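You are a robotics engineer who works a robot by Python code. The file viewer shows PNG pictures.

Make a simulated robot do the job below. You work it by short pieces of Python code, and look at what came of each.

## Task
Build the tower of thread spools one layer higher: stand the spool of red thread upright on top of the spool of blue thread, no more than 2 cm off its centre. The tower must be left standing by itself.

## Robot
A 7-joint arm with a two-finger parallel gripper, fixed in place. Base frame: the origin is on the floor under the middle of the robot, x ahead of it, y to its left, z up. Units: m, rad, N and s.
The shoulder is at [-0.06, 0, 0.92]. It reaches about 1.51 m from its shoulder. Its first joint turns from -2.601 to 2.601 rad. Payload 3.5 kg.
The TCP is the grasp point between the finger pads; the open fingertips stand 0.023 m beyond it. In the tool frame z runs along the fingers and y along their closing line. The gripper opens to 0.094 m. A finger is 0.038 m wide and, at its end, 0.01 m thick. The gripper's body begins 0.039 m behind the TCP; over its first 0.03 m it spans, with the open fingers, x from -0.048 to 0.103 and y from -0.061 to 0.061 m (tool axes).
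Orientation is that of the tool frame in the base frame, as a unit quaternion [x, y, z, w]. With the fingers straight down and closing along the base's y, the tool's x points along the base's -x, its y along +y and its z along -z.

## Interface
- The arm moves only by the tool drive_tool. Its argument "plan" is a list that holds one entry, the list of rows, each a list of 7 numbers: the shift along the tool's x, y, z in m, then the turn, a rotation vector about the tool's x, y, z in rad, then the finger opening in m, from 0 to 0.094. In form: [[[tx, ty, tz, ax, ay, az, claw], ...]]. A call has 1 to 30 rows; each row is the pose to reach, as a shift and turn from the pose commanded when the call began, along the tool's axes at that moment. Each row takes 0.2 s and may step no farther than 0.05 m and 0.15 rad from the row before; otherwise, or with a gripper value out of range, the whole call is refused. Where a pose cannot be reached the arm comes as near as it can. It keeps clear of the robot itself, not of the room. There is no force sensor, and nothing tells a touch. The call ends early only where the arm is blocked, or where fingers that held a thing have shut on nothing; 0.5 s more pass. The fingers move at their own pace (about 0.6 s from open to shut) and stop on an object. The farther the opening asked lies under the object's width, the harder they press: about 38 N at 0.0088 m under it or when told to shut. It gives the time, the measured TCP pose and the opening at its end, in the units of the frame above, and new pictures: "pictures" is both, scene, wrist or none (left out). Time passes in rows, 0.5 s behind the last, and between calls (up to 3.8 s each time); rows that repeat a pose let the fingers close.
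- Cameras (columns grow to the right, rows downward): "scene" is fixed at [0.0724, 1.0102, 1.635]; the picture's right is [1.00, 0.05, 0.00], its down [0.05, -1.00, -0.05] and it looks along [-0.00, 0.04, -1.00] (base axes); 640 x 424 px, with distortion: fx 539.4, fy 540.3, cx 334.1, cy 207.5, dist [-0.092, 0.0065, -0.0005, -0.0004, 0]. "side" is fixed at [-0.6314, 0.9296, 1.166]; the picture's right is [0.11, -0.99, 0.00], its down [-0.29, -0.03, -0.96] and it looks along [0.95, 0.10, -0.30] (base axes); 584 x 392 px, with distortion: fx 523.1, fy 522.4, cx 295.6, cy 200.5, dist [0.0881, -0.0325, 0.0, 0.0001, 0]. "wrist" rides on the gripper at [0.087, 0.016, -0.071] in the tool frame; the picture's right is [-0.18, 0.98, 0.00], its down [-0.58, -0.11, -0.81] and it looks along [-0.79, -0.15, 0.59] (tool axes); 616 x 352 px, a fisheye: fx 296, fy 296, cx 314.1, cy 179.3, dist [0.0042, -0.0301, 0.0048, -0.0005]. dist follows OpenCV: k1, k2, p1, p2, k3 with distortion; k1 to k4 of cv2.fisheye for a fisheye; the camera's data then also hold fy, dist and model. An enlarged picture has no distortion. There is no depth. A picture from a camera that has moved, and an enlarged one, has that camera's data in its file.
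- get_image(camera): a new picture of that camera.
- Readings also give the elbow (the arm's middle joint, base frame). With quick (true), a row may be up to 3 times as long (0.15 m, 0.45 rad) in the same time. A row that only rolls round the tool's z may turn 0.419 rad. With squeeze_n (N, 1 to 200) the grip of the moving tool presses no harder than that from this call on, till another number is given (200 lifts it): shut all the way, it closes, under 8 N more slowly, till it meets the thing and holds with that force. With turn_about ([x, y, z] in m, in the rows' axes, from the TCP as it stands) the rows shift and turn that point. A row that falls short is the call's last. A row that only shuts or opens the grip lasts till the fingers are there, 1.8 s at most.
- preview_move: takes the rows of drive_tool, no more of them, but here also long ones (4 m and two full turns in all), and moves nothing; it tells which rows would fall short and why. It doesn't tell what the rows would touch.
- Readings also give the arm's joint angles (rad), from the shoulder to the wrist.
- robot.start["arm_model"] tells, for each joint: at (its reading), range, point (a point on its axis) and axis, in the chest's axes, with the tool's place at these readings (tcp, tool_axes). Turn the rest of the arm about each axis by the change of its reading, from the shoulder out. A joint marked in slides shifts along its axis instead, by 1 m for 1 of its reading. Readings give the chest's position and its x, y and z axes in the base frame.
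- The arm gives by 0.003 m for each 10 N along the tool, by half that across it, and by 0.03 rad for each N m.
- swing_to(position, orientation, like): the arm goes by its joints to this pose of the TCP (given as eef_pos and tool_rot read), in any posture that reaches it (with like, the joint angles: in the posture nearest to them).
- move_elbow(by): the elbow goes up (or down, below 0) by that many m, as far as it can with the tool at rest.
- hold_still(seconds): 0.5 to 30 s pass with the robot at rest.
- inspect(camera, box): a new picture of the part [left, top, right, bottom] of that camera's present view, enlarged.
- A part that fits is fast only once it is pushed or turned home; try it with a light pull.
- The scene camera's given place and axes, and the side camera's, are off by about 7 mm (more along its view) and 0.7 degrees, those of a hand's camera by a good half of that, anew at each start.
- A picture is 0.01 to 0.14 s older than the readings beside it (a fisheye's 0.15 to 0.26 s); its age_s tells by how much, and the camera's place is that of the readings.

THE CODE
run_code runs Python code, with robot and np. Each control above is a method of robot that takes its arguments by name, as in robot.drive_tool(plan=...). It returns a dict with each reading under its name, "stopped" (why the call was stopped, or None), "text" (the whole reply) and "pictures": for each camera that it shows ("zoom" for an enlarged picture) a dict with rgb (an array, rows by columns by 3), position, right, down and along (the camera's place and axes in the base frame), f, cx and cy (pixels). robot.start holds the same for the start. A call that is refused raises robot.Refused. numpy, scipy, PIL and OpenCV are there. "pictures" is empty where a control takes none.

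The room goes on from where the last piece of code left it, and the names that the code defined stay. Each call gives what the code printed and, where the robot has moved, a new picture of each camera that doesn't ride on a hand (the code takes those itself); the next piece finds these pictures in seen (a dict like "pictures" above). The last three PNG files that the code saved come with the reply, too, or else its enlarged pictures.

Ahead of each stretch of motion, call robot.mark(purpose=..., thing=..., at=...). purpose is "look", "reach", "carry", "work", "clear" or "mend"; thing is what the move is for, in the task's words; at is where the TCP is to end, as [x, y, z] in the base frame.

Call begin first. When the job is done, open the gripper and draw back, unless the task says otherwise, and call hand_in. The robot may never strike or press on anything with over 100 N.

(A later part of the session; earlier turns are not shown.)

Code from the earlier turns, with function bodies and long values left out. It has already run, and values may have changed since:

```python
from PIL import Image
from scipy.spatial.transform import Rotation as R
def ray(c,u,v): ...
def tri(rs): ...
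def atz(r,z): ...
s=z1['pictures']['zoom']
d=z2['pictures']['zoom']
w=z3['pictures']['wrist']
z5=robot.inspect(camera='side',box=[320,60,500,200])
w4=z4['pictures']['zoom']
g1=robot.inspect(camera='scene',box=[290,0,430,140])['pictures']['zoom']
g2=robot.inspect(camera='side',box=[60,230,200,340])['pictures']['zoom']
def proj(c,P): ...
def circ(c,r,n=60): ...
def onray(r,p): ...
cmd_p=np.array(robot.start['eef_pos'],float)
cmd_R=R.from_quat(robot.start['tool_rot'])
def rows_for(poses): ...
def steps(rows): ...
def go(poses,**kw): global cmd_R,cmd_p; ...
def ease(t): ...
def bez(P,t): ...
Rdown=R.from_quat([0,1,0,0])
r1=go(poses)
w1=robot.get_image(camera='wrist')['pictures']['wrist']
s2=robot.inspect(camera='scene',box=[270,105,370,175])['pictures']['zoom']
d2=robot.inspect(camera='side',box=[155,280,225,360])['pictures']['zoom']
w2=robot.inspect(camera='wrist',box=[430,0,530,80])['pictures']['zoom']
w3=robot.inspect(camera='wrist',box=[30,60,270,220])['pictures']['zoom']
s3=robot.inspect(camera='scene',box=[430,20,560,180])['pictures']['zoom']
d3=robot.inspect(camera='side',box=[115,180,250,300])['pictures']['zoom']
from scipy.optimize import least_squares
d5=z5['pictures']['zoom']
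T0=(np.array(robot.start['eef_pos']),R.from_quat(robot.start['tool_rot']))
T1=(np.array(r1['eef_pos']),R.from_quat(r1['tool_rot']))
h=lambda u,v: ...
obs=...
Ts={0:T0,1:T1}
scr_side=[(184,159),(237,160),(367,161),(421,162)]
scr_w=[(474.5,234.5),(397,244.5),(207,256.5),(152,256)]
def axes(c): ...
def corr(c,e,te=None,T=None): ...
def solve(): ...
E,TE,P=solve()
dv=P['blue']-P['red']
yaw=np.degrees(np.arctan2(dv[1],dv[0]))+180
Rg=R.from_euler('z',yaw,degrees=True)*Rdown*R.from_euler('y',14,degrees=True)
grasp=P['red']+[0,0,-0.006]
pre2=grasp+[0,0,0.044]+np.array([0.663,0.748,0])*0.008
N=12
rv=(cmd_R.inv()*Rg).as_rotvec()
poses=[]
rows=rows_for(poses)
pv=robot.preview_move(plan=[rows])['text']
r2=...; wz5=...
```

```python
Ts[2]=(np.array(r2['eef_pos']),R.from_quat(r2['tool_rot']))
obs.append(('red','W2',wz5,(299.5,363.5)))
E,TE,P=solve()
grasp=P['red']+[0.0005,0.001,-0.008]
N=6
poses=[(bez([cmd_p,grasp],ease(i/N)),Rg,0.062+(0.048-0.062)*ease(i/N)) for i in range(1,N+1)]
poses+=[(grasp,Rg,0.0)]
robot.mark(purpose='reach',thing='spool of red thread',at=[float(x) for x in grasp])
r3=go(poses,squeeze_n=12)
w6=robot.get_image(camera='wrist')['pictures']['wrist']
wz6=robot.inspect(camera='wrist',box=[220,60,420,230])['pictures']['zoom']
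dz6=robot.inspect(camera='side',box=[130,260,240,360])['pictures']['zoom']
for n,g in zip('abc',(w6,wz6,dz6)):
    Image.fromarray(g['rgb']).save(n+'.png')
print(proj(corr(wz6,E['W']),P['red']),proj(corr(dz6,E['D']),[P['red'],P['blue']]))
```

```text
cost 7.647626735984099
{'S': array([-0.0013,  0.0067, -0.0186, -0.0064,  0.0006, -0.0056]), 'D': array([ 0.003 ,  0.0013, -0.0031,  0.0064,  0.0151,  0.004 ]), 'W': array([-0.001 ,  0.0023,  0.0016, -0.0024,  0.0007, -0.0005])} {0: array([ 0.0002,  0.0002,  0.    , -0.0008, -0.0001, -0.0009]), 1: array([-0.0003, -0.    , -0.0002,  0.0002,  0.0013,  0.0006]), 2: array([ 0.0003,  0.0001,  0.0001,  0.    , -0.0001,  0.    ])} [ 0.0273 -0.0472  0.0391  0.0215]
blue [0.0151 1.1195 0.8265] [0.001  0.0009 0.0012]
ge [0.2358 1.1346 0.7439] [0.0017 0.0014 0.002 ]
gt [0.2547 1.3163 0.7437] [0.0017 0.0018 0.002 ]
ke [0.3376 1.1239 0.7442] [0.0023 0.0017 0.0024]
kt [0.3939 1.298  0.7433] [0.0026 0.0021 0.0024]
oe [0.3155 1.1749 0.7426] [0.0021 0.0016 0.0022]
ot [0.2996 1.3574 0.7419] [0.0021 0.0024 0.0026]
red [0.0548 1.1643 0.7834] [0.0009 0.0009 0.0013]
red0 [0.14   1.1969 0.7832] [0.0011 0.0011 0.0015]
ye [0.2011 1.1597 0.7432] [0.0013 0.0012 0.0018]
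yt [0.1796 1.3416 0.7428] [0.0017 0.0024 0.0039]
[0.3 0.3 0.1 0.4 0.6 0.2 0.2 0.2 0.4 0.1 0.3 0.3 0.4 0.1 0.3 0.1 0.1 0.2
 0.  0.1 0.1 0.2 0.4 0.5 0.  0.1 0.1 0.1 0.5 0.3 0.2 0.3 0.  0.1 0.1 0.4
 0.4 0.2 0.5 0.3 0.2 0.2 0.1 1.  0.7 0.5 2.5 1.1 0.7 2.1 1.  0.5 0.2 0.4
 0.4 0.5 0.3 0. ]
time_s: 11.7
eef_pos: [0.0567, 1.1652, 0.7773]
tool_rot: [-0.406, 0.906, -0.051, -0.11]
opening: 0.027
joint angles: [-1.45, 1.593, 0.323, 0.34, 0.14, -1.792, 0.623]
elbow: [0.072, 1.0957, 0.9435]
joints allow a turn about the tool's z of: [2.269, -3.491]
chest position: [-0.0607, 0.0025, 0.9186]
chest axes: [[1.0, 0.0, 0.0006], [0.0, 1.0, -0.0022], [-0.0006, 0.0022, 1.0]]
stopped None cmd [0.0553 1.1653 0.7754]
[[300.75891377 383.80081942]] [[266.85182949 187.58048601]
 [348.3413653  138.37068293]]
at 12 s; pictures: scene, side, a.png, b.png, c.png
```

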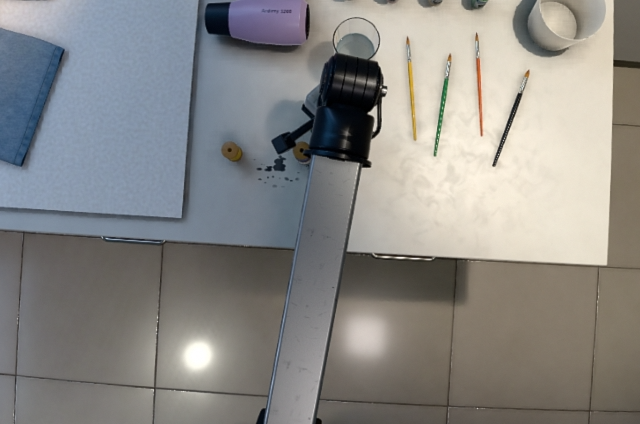

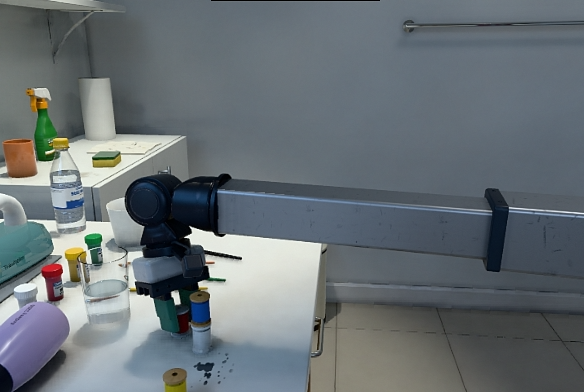

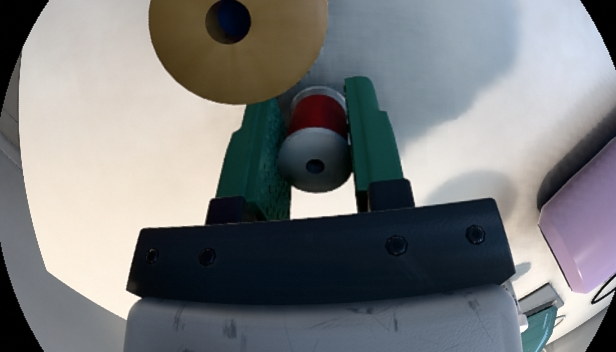

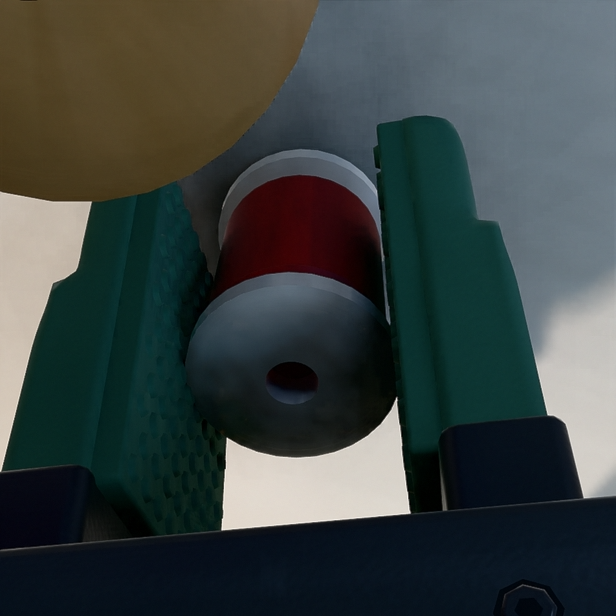

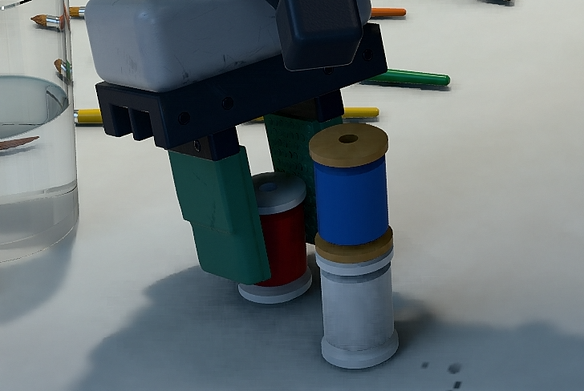

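```python
Ts[3]=(np.array(r3['eef_pos']),R.from_quat(r3['tool_rot']))
obs+= [('blue','W3',w6,(228,21)),('held','W3',wz6,(292.5,383.5)),('held','D',dz6,(267.5,187.5))]
E,TE,P=solve()
print(P['blue']-P['held'])
from PIL import ImageDraw
def overlay(c,e,circles,name,k=2):
    im=Image.fromarray(c['rgb']).resize((c['rgb'].shape[1]*k,c['rgb'].shape[0]*k),Image.LANCZOS)
    im=im.point(lambda v:int(255*(v/255)**0.65))
    dr=ImageDraw.Draw(im)
    for cc,r in circles:
        for u,v in proj(e,circ(cc,r,70)): dr.ellipse([u*k+.5-1,v*k+.5-1,u*k+.5+1,v*k+.5+1],fill=(255,255,0))
    im.save(name)
cs=[(P['held']-[0,0,.001],.0137),(P['held']-[0,0,.0425],.0137),(P['blue'],.014),(P['blue']-[0,0,.0855],.014)]
overlay(dz6,corr(dz6,E['D']),cs,'a.png')
overlay(wz6,corr(wz6,E['W'],TE[3],Ts[3]),cs[:3],'b.png')
```

```text
cost 7.963995534439969
{'S': array([-0.001 ,  0.0066, -0.0182, -0.0066,  0.0006, -0.0053]), 'D': array([ 0.0029,  0.0016, -0.0031,  0.0069,  0.0155,  0.0035]), 'W': array([-0.001 ,  0.0021,  0.0014, -0.0032,  0.0003, -0.0004])} {0: array([ 0.0002,  0.0001, -0.    , -0.001 , -0.0002, -0.001 ]), 1: array([-0.0001, -0.0001, -0.0004,  0.    ,  0.0013,  0.0006]), 2: array([ 0.0005,  0.    ,  0.0002,  0.    , -0.0001,  0.    ]), 3: array([-0.0005,  0.0002,  0.0001,  0.0001, -0.0002, -0.    ])} [ 0.0276 -0.0473  0.0391  0.0215]
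blue [0.0155 1.1194 0.8262] [0.0009 0.0008 0.0011]
ge [0.2361 1.1344 0.7438] [0.0016 0.0013 0.002 ]
gt [0.255  1.316  0.7436] [0.0016 0.0017 0.002 ]
held [0.0551 1.1637 0.7832] [0.0013 0.001  0.0015]
ke [0.3378 1.1236 0.7443] [0.0023 0.0016 0.0024]
kt [0.3941 1.2976 0.7433] [0.0026 0.002  0.0024]
oe [0.3157 1.1746 0.7426] [0.0021 0.0015 0.0022]
ot [0.2999 1.357  0.742 ] [0.0021 0.0023 0.0026]
red [0.0551 1.1641 0.7833] [0.0008 0.0008 0.0012]
red0 [0.1403 1.1967 0.783 ] [0.001  0.001  0.0014]
ye [0.2014 1.1595 0.7432] [0.0012 0.0012 0.0018]
yt [0.1799 1.3413 0.7427] [0.0016 0.0023 0.0039]
[0.3 0.3 0.1 0.4 0.7 0.2 0.2 0.2 0.5 0.2 0.3 0.3 0.4 0.  0.3 0.1 0.1 0.2
 0.1 0.1 0.1 0.2 0.3 0.5 0.  0.  0.1 0.1 0.5 0.2 0.2 0.3 0.  0.1 0.1 0.
 0.1 0.2 0.4 0.4 0.2 0.5 0.4 0.2 0.2 0.1 1.  0.7 0.5 2.4 1.1 0.7 2.2 0.9
 0.6 0.2 0.5 0.4 0.5 0.5 0.  0.5 0.1]
[-0.03965919 -0.04433999  0.04304644]
at 12 s; pictures: a.png, b.png
```

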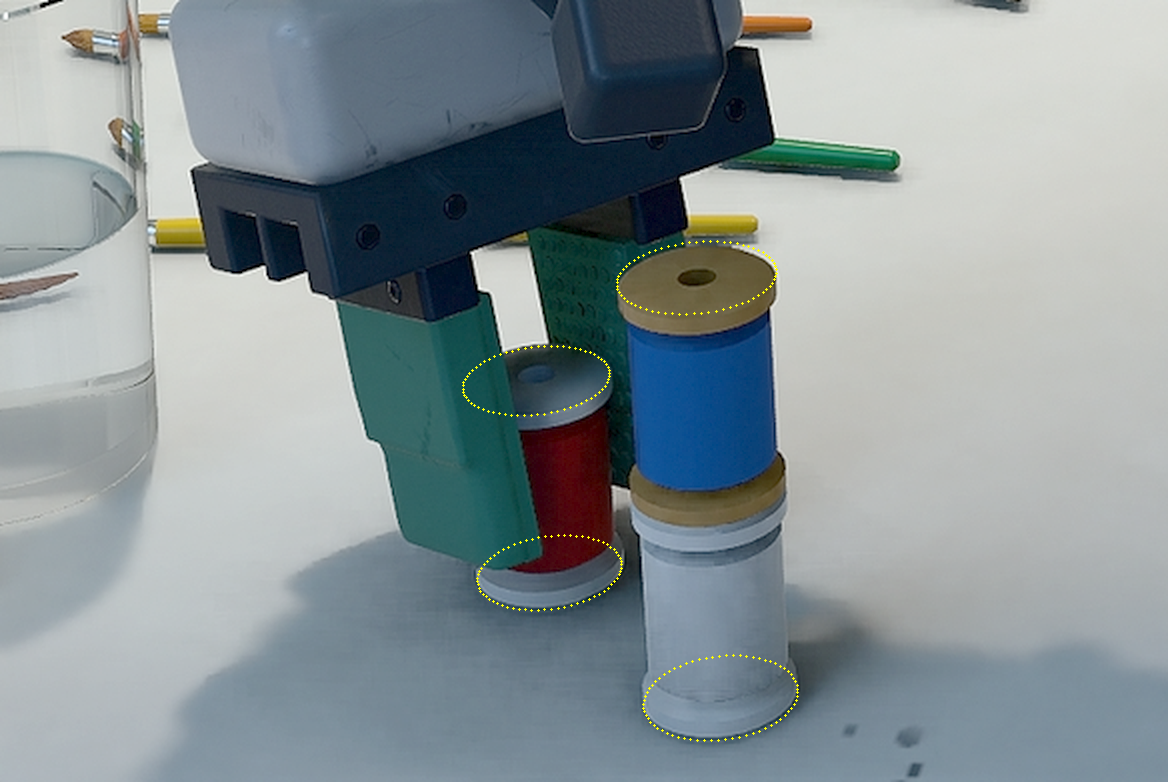

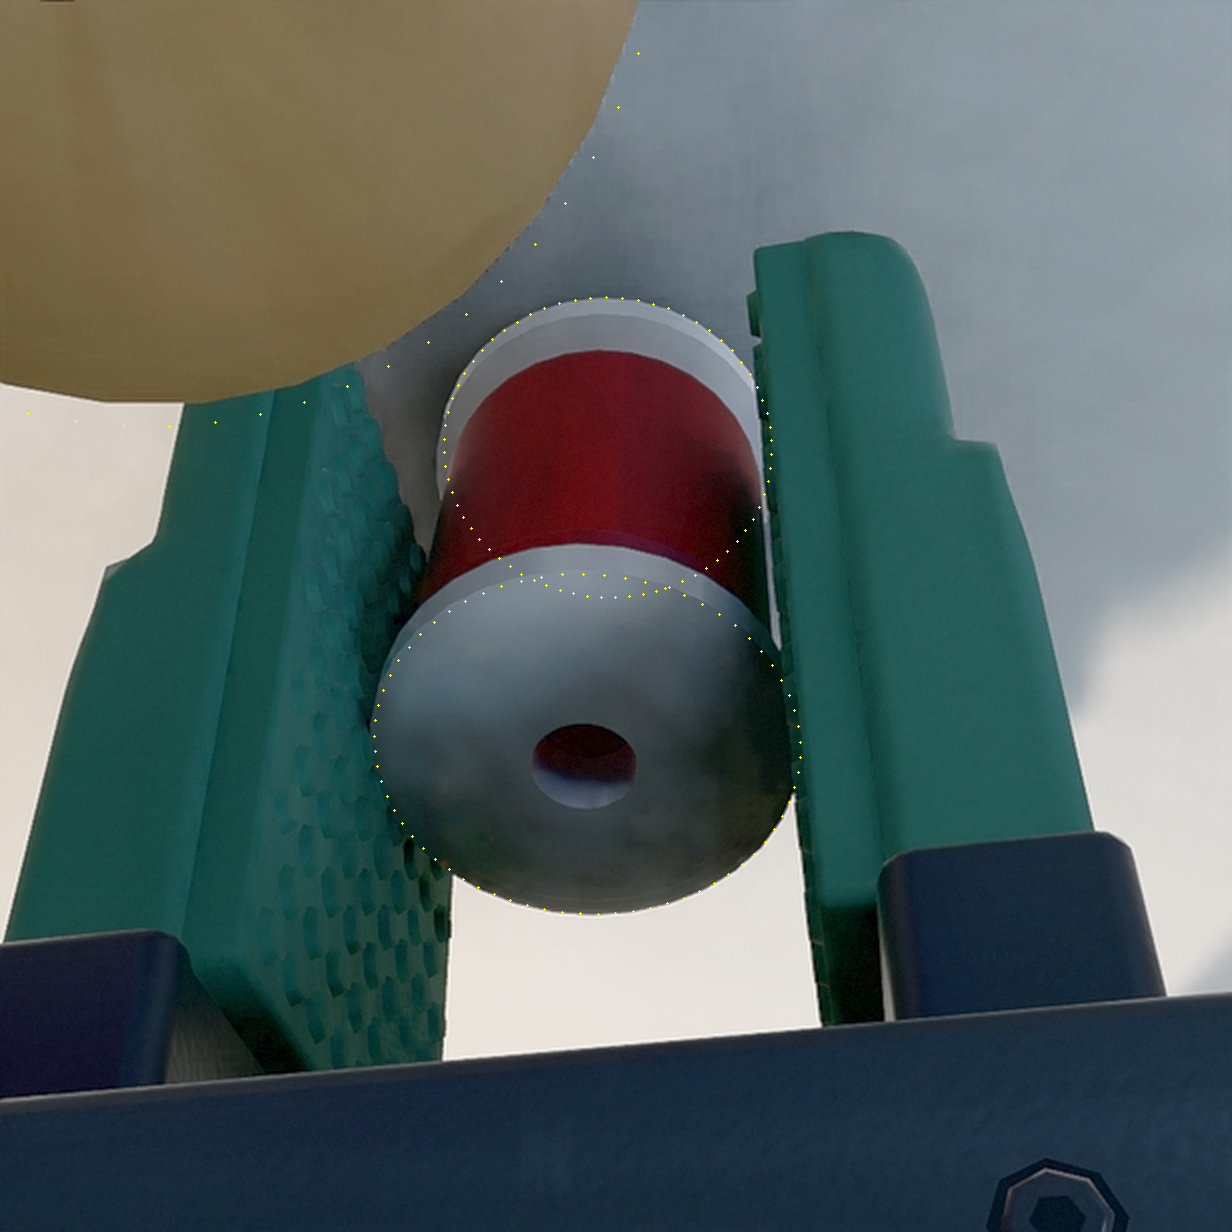

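```python
from scipy.interpolate import CubicSpline
off=P['blue']-P['held'];off[2]=0;L=np.linalg.norm(off);u=off/L
place=grasp+off+[0,0,0.0855]
pts=[np.array([0,z]) for z in np.linspace(0,0.06,40,endpoint=False)]+[bez([[0,.06],[0,.125],[L,.128],[L,.0925]],t) for t in np.linspace(0,1,100)]
pts=np.array(pts);sl=np.r_[0,np.cumsum(np.linalg.norm(np.diff(pts,axis=0),axis=1))]
N=14
poses=[]
for i in range(1,N+1):
    a=ease(i/N)*sl[-1];hh,zz=np.interp(a,sl,pts[:,0]),np.interp(a,sl,pts[:,1])
    print(round(hh,4),round(zz,4))
    assert hh<0.018 or zz>0.092
    poses.append((grasp+u*hh+[0,0,zz],Rg,0.0))
robot.mark(purpose='carry',thing='spool of red thread',at=[float(x) for x in place])
r4=go(poses)
wz7=robot.inspect(camera='wrist',box=[220,60,420,230])['pictures']['zoom']
dz7=robot.inspect(camera='side',box=[160,250,240,330])['pictures']['zoom']
Ts4=(np.array(r4['eef_pos']),R.from_quat(r4['tool_rot']))
hp=P['blue']+[0,0,0.0425+0.007]
cs=[(hp-[0,0,.001],.0137),(hp-[0,0,.0425],.0137),(P['blue'],.014)]
overlay(dz7,corr(dz7,E['D']),cs,'a.png')
overlay(wz7,corr(wz7,E['W'],TE[3],Ts4),cs,'b.png')
```

```text
0.0 0.0025
0.0 0.0094
0.0 0.02
0.0 0.0336
0.0 0.0494
0.0002 0.0666
0.0034 0.0843
0.0113 0.1004
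0.0242 0.1117
0.0394 0.1151
0.0519 0.1103
0.0579 0.1017
0.0594 0.095
0.0595 0.0925
time_s: 14.7
eef_pos: [0.0148, 1.1193, 0.8709]
tool_rot: [-0.406, 0.906, -0.051, -0.11]
opening: 0.027
joint angles: [-1.48, 1.676, 0.302, 0.318, 0.15, -1.869, 0.667]
elbow: [0.0356, 1.053, 1.0317]
joints allow a turn about the tool's z of: [2.269, -0.524]
chest position: [-0.0607, 0.0024, 0.9186]
chest axes: [[1.0, 0.0, 0.0007], [0.0, 1.0, -0.0021], [-0.0007, 0.0021, 1.0]]
stopped None cmd [0.0156 1.1209 0.8679]
at 15 s; pictures: scene, side, a.png, b.png
```

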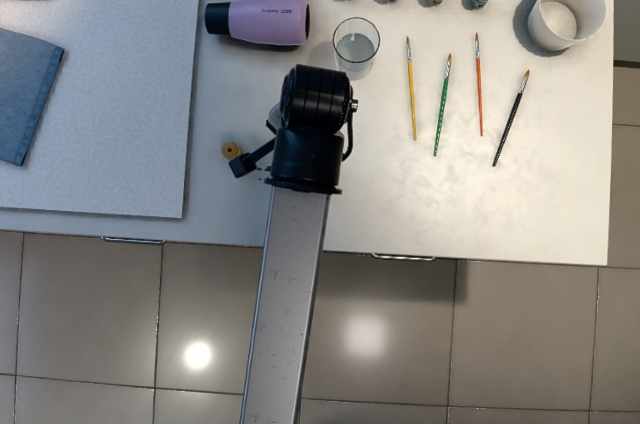

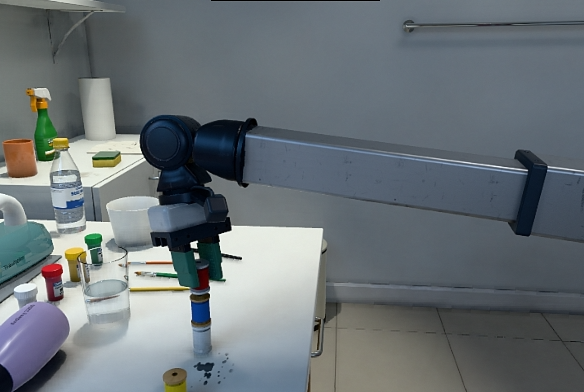

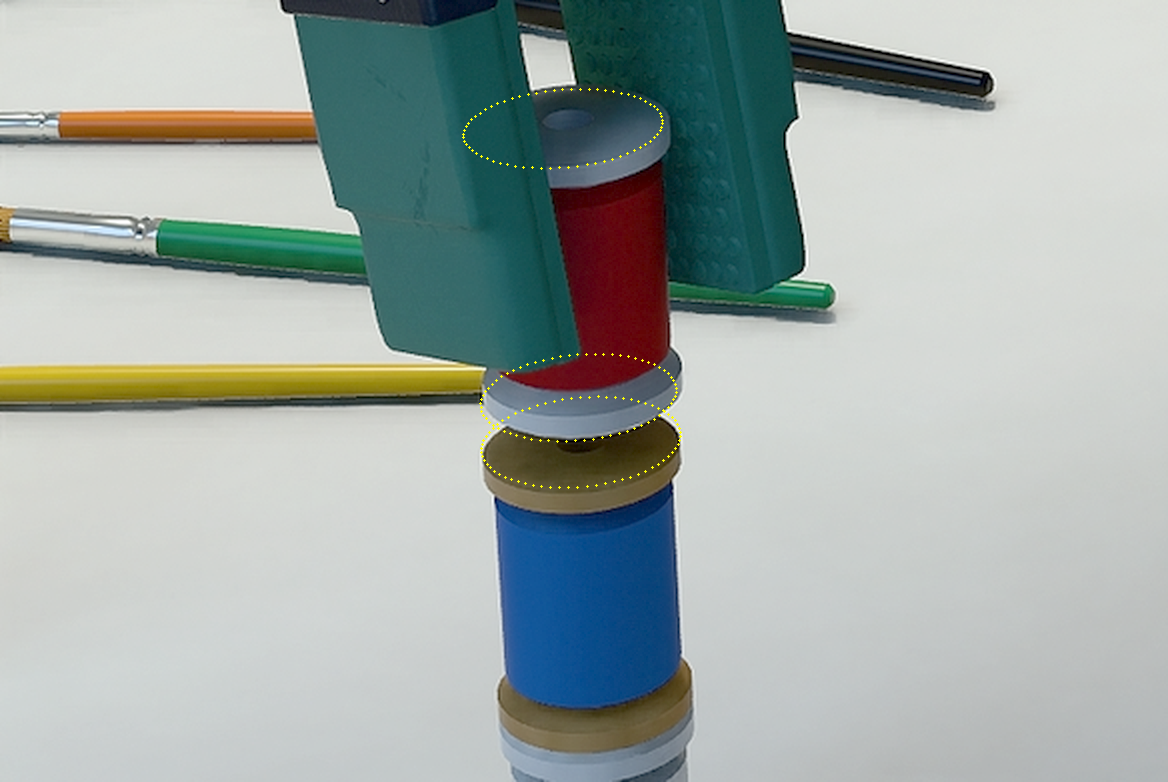

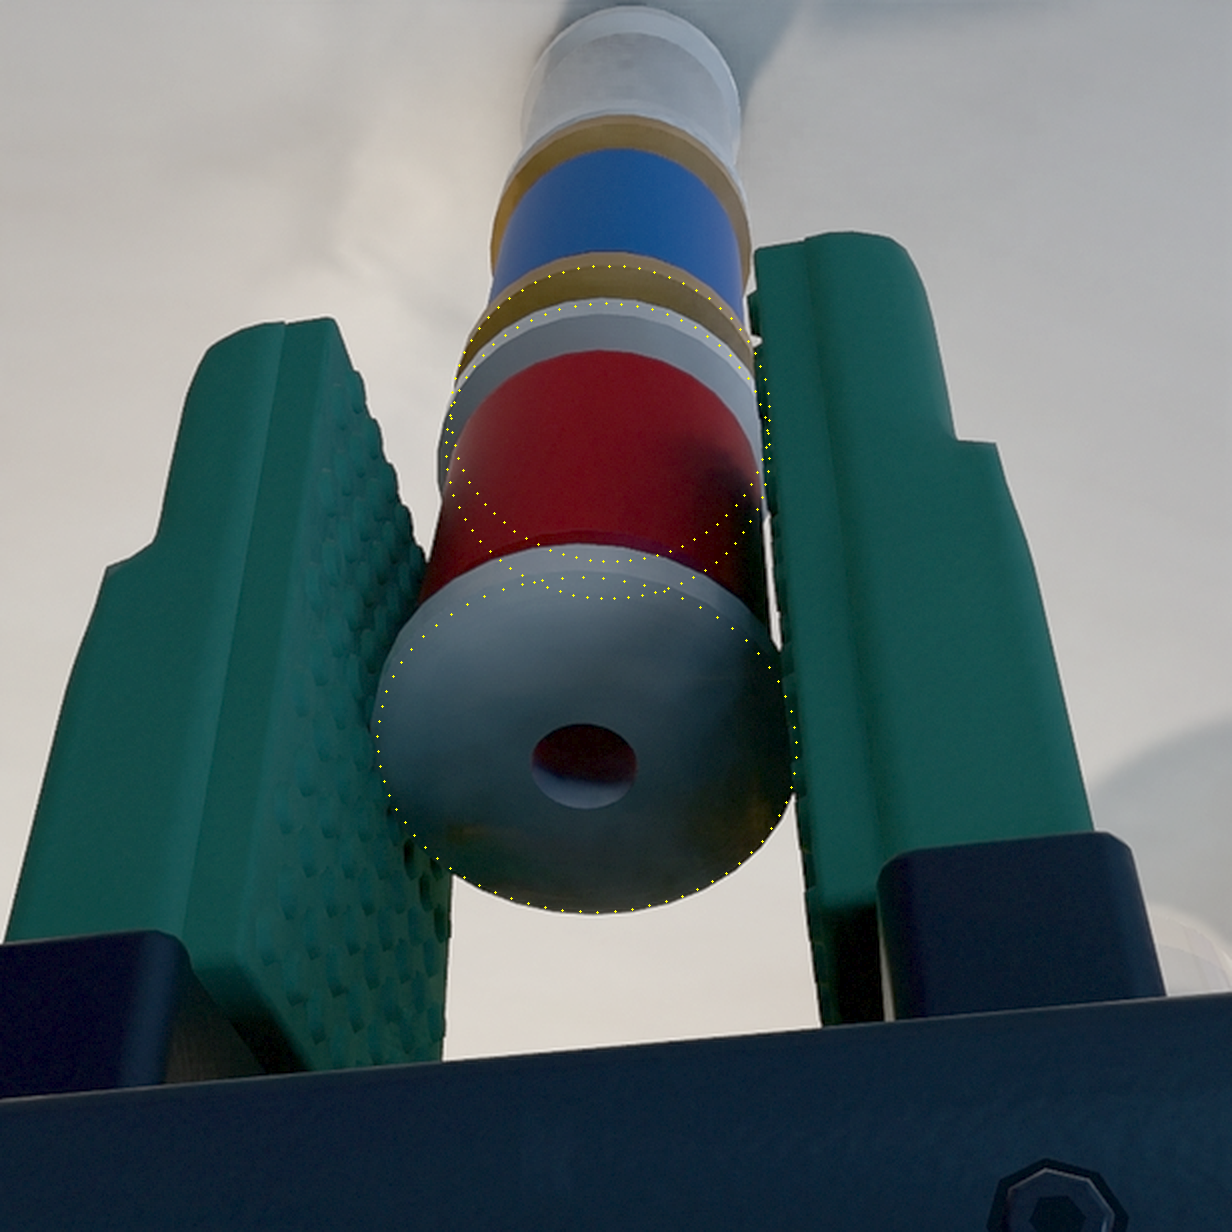

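```python
place=cmd_p+[0.0007,0.0006,-0.0077]
N=4
poses=[(bez([cmd_p,place],ease(i/N)),Rg,0.0) for i in range(1,N+1)]
robot.mark(purpose='carry',thing='spool of red thread',at=[float(x) for x in place])
r5=go(poses)
wz8=robot.inspect(camera='wrist',box=[220,60,420,230])['pictures']['zoom']
dz8=robot.inspect(camera='side',box=[160,250,240,330])['pictures']['zoom']
Ts5=(np.array(r5['eef_pos']),R.from_quat(r5['tool_rot']))
hp=P['blue']+[0,0,0.0425]
cs=[(hp-[0,0,.001],.0137),(P['blue'],.014)]
overlay(dz8,corr(dz8,E['D']),cs[:1],'a.png')
overlay(wz8,corr(wz8,E['W'],TE[3],Ts5),cs[:1],'b.png')
```

```text
time_s: 15.8
eef_pos: [0.0162, 1.1193, 0.8625]
tool_rot: [-0.406, 0.906, -0.051, -0.11]
opening: 0.027
joint angles: [-1.48, 1.669, 0.302, 0.319, 0.15, -1.862, 0.665]
elbow: [0.0363, 1.0531, 1.0218]
joints allow a turn about the tool's z of: [2.269, -0.524]
chest position: [-0.0607, 0.0024, 0.9186]
chest axes: [[1.0, 0.0, 0.0007], [0.0, 1.0, -0.0021], [-0.0007, 0.0021, 1.0]]
stopped None cmd [0.0163 1.1215 0.8602]
at 16 s; pictures: scene, side, a.png, b.png
```

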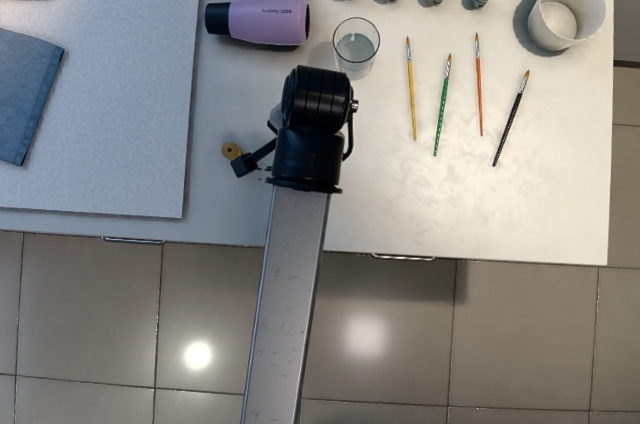

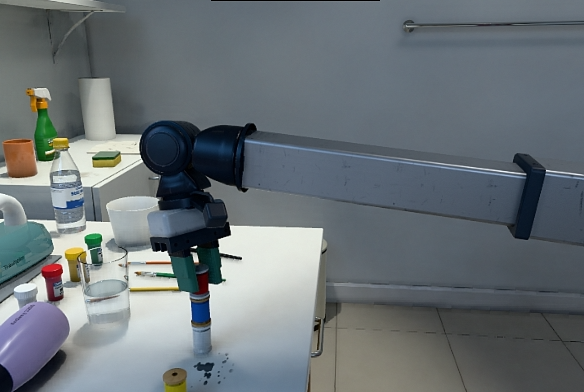

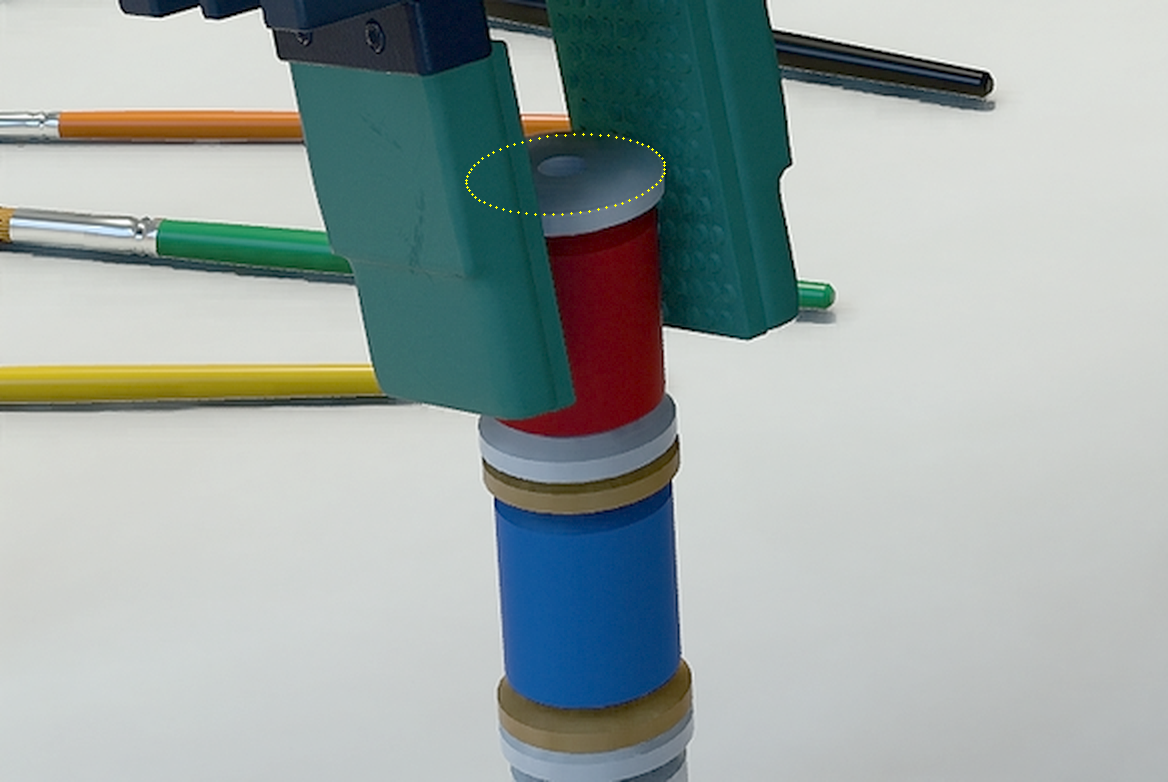

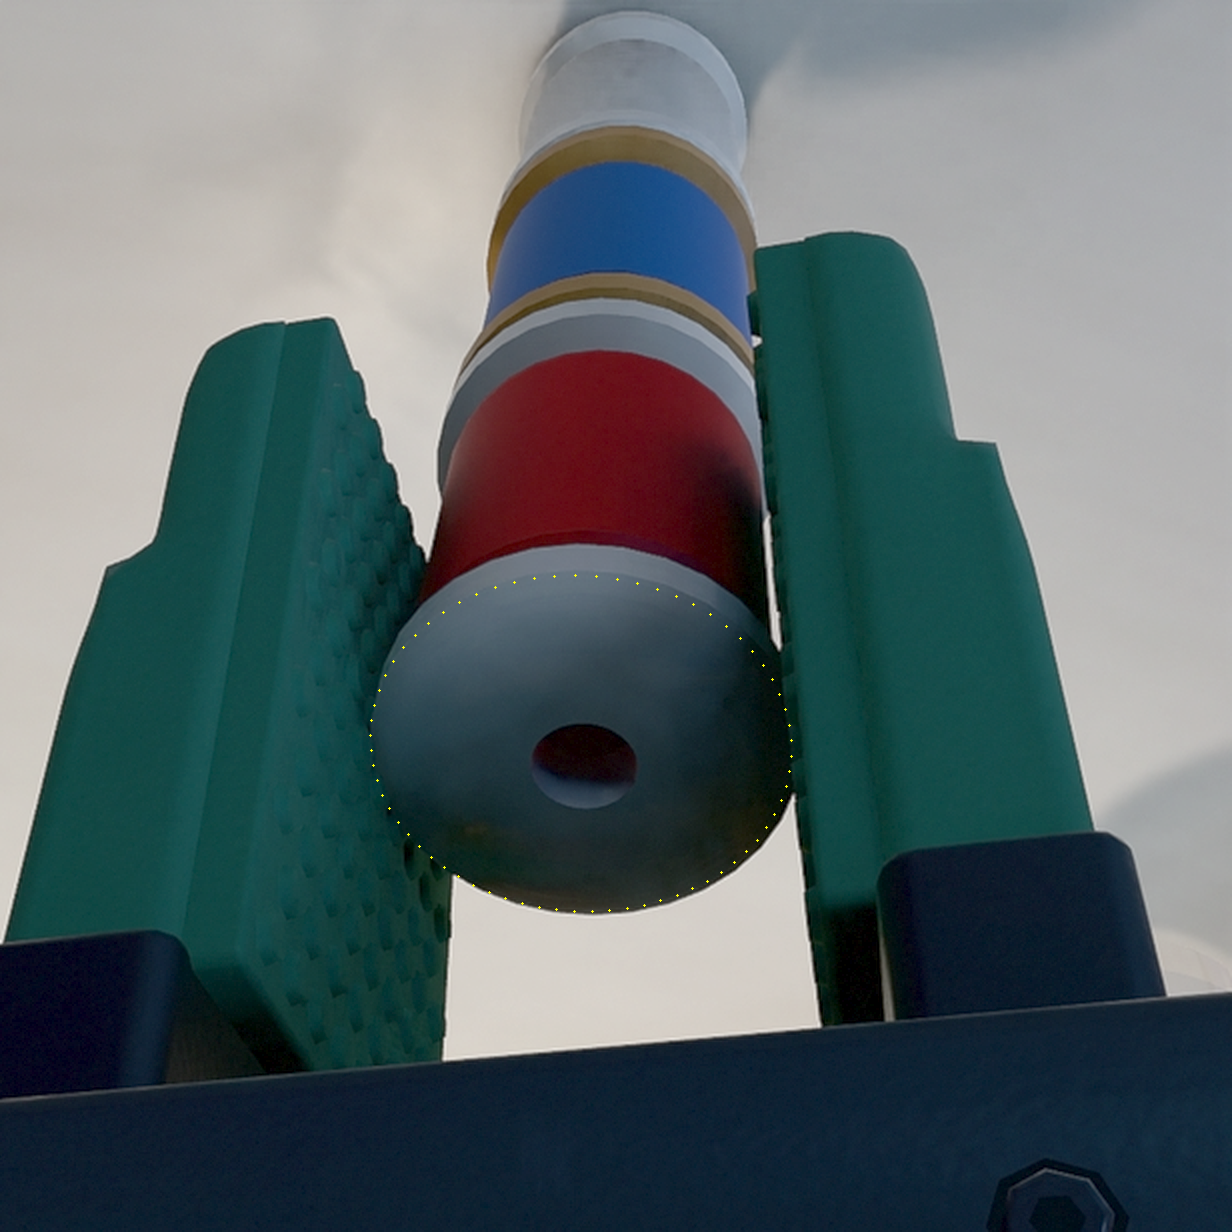

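```python
Rend=R.from_euler('z',yaw,degrees=True)*Rdown
end=place+[-0.006,-0.09,0.125]
poses=[(place,Rg,0.033),(place,Rg,0.056)]
N=12
rv=(Rg.inv()*Rend).as_rotvec()
for i in range(1,N+1):
    t=ease(i/N)
    poses.append((bez([place,place+[0,0,0.08],place+[0,-0.01,0.12],end],t),Rg*R.from_rotvec(rv*ease(t)),0.056+(0.094-0.056)*min(1,i/4)))
pv=robot.preview_move(plan=[rows_for(poses)])['text'];print(pv,steps(rows_for(poses)))
if pv.startswith('every row'):
    robot.mark(purpose='clear',thing='spool of red thread',at=[float(x) for x in end])
    r6=go(poses)
    w9=robot.get_image(camera='wrist')['pictures']['wrist']
    dz9=robot.inspect(camera='side',box=[150,255,250,360])['pictures']['zoom']
    sz9=robot.inspect(camera='scene',box=[260,115,350,180])['pictures']['zoom']
    for n,g in zip('abc',(w9,dz9,sz9)):
        Image.fromarray(g['rgb']).save(n+'.png')
    print(proj(corr(w9,E['W']),hp),proj(corr(dz9,E['D']),hp),proj(corr(sz9,E['S']),hp))
```

```text
every row is in reach (np.float64(0.01981164063250676), np.float64(0.044462472472037384))
time_s: 19.6
eef_pos: [0.0097, 1.03, 0.9876]
tool_rot: [-0.409, 0.913, -0.002, -0.001]
opening: 0.094
joint angles: [-1.503, 1.801, 0.251, 0.267, 0.002, -1.801, 0.658]
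elbow: [0.0051, 0.933, 1.1399]
joints allow a turn about the tool's z of: [2.269, -3.665]
chest position: [-0.0607, 0.0023, 0.9186]
chest axes: [[1.0, 0.0, 0.0007], [0.0, 1.0, -0.0019], [-0.0007, 0.0019, 1.0]]
stopped None cmd [0.0103 1.0315 0.9852]
[[397.53749469  97.62450185]] [[284.35277746  45.14476785]] [[287.98324659 203.28222408]]
at 20 s; pictures: scene, side, a.png, b.png, c.png
```

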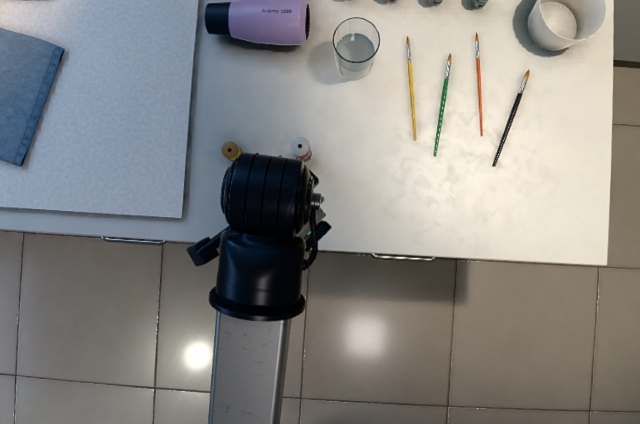

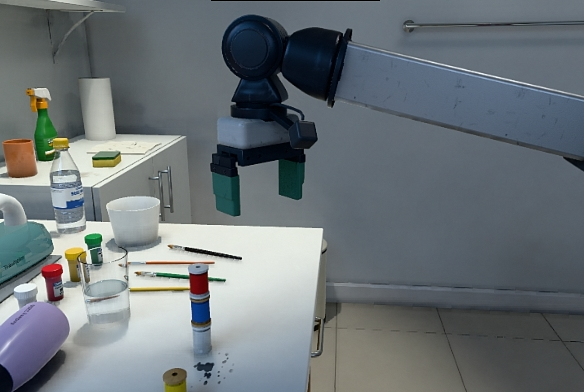

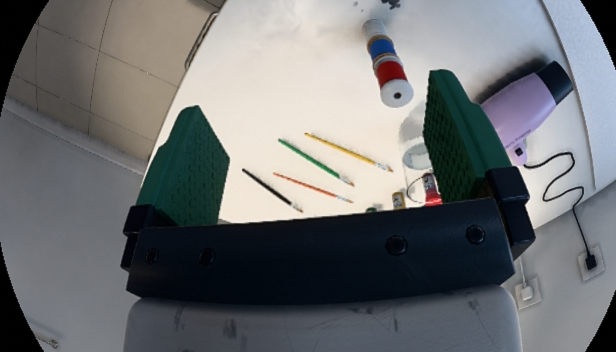

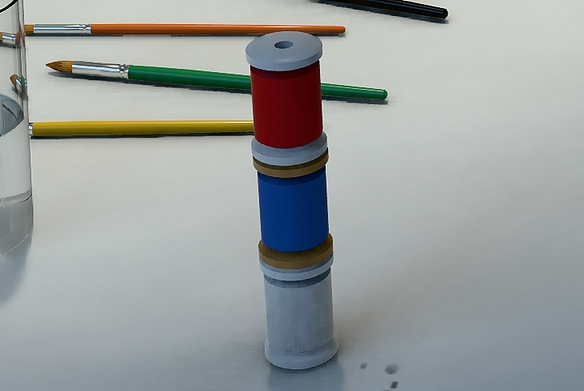

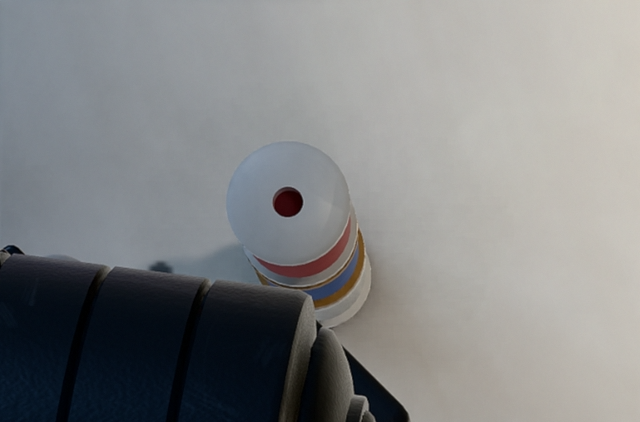

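Request:
hand_in()

```text
Handed in.
```

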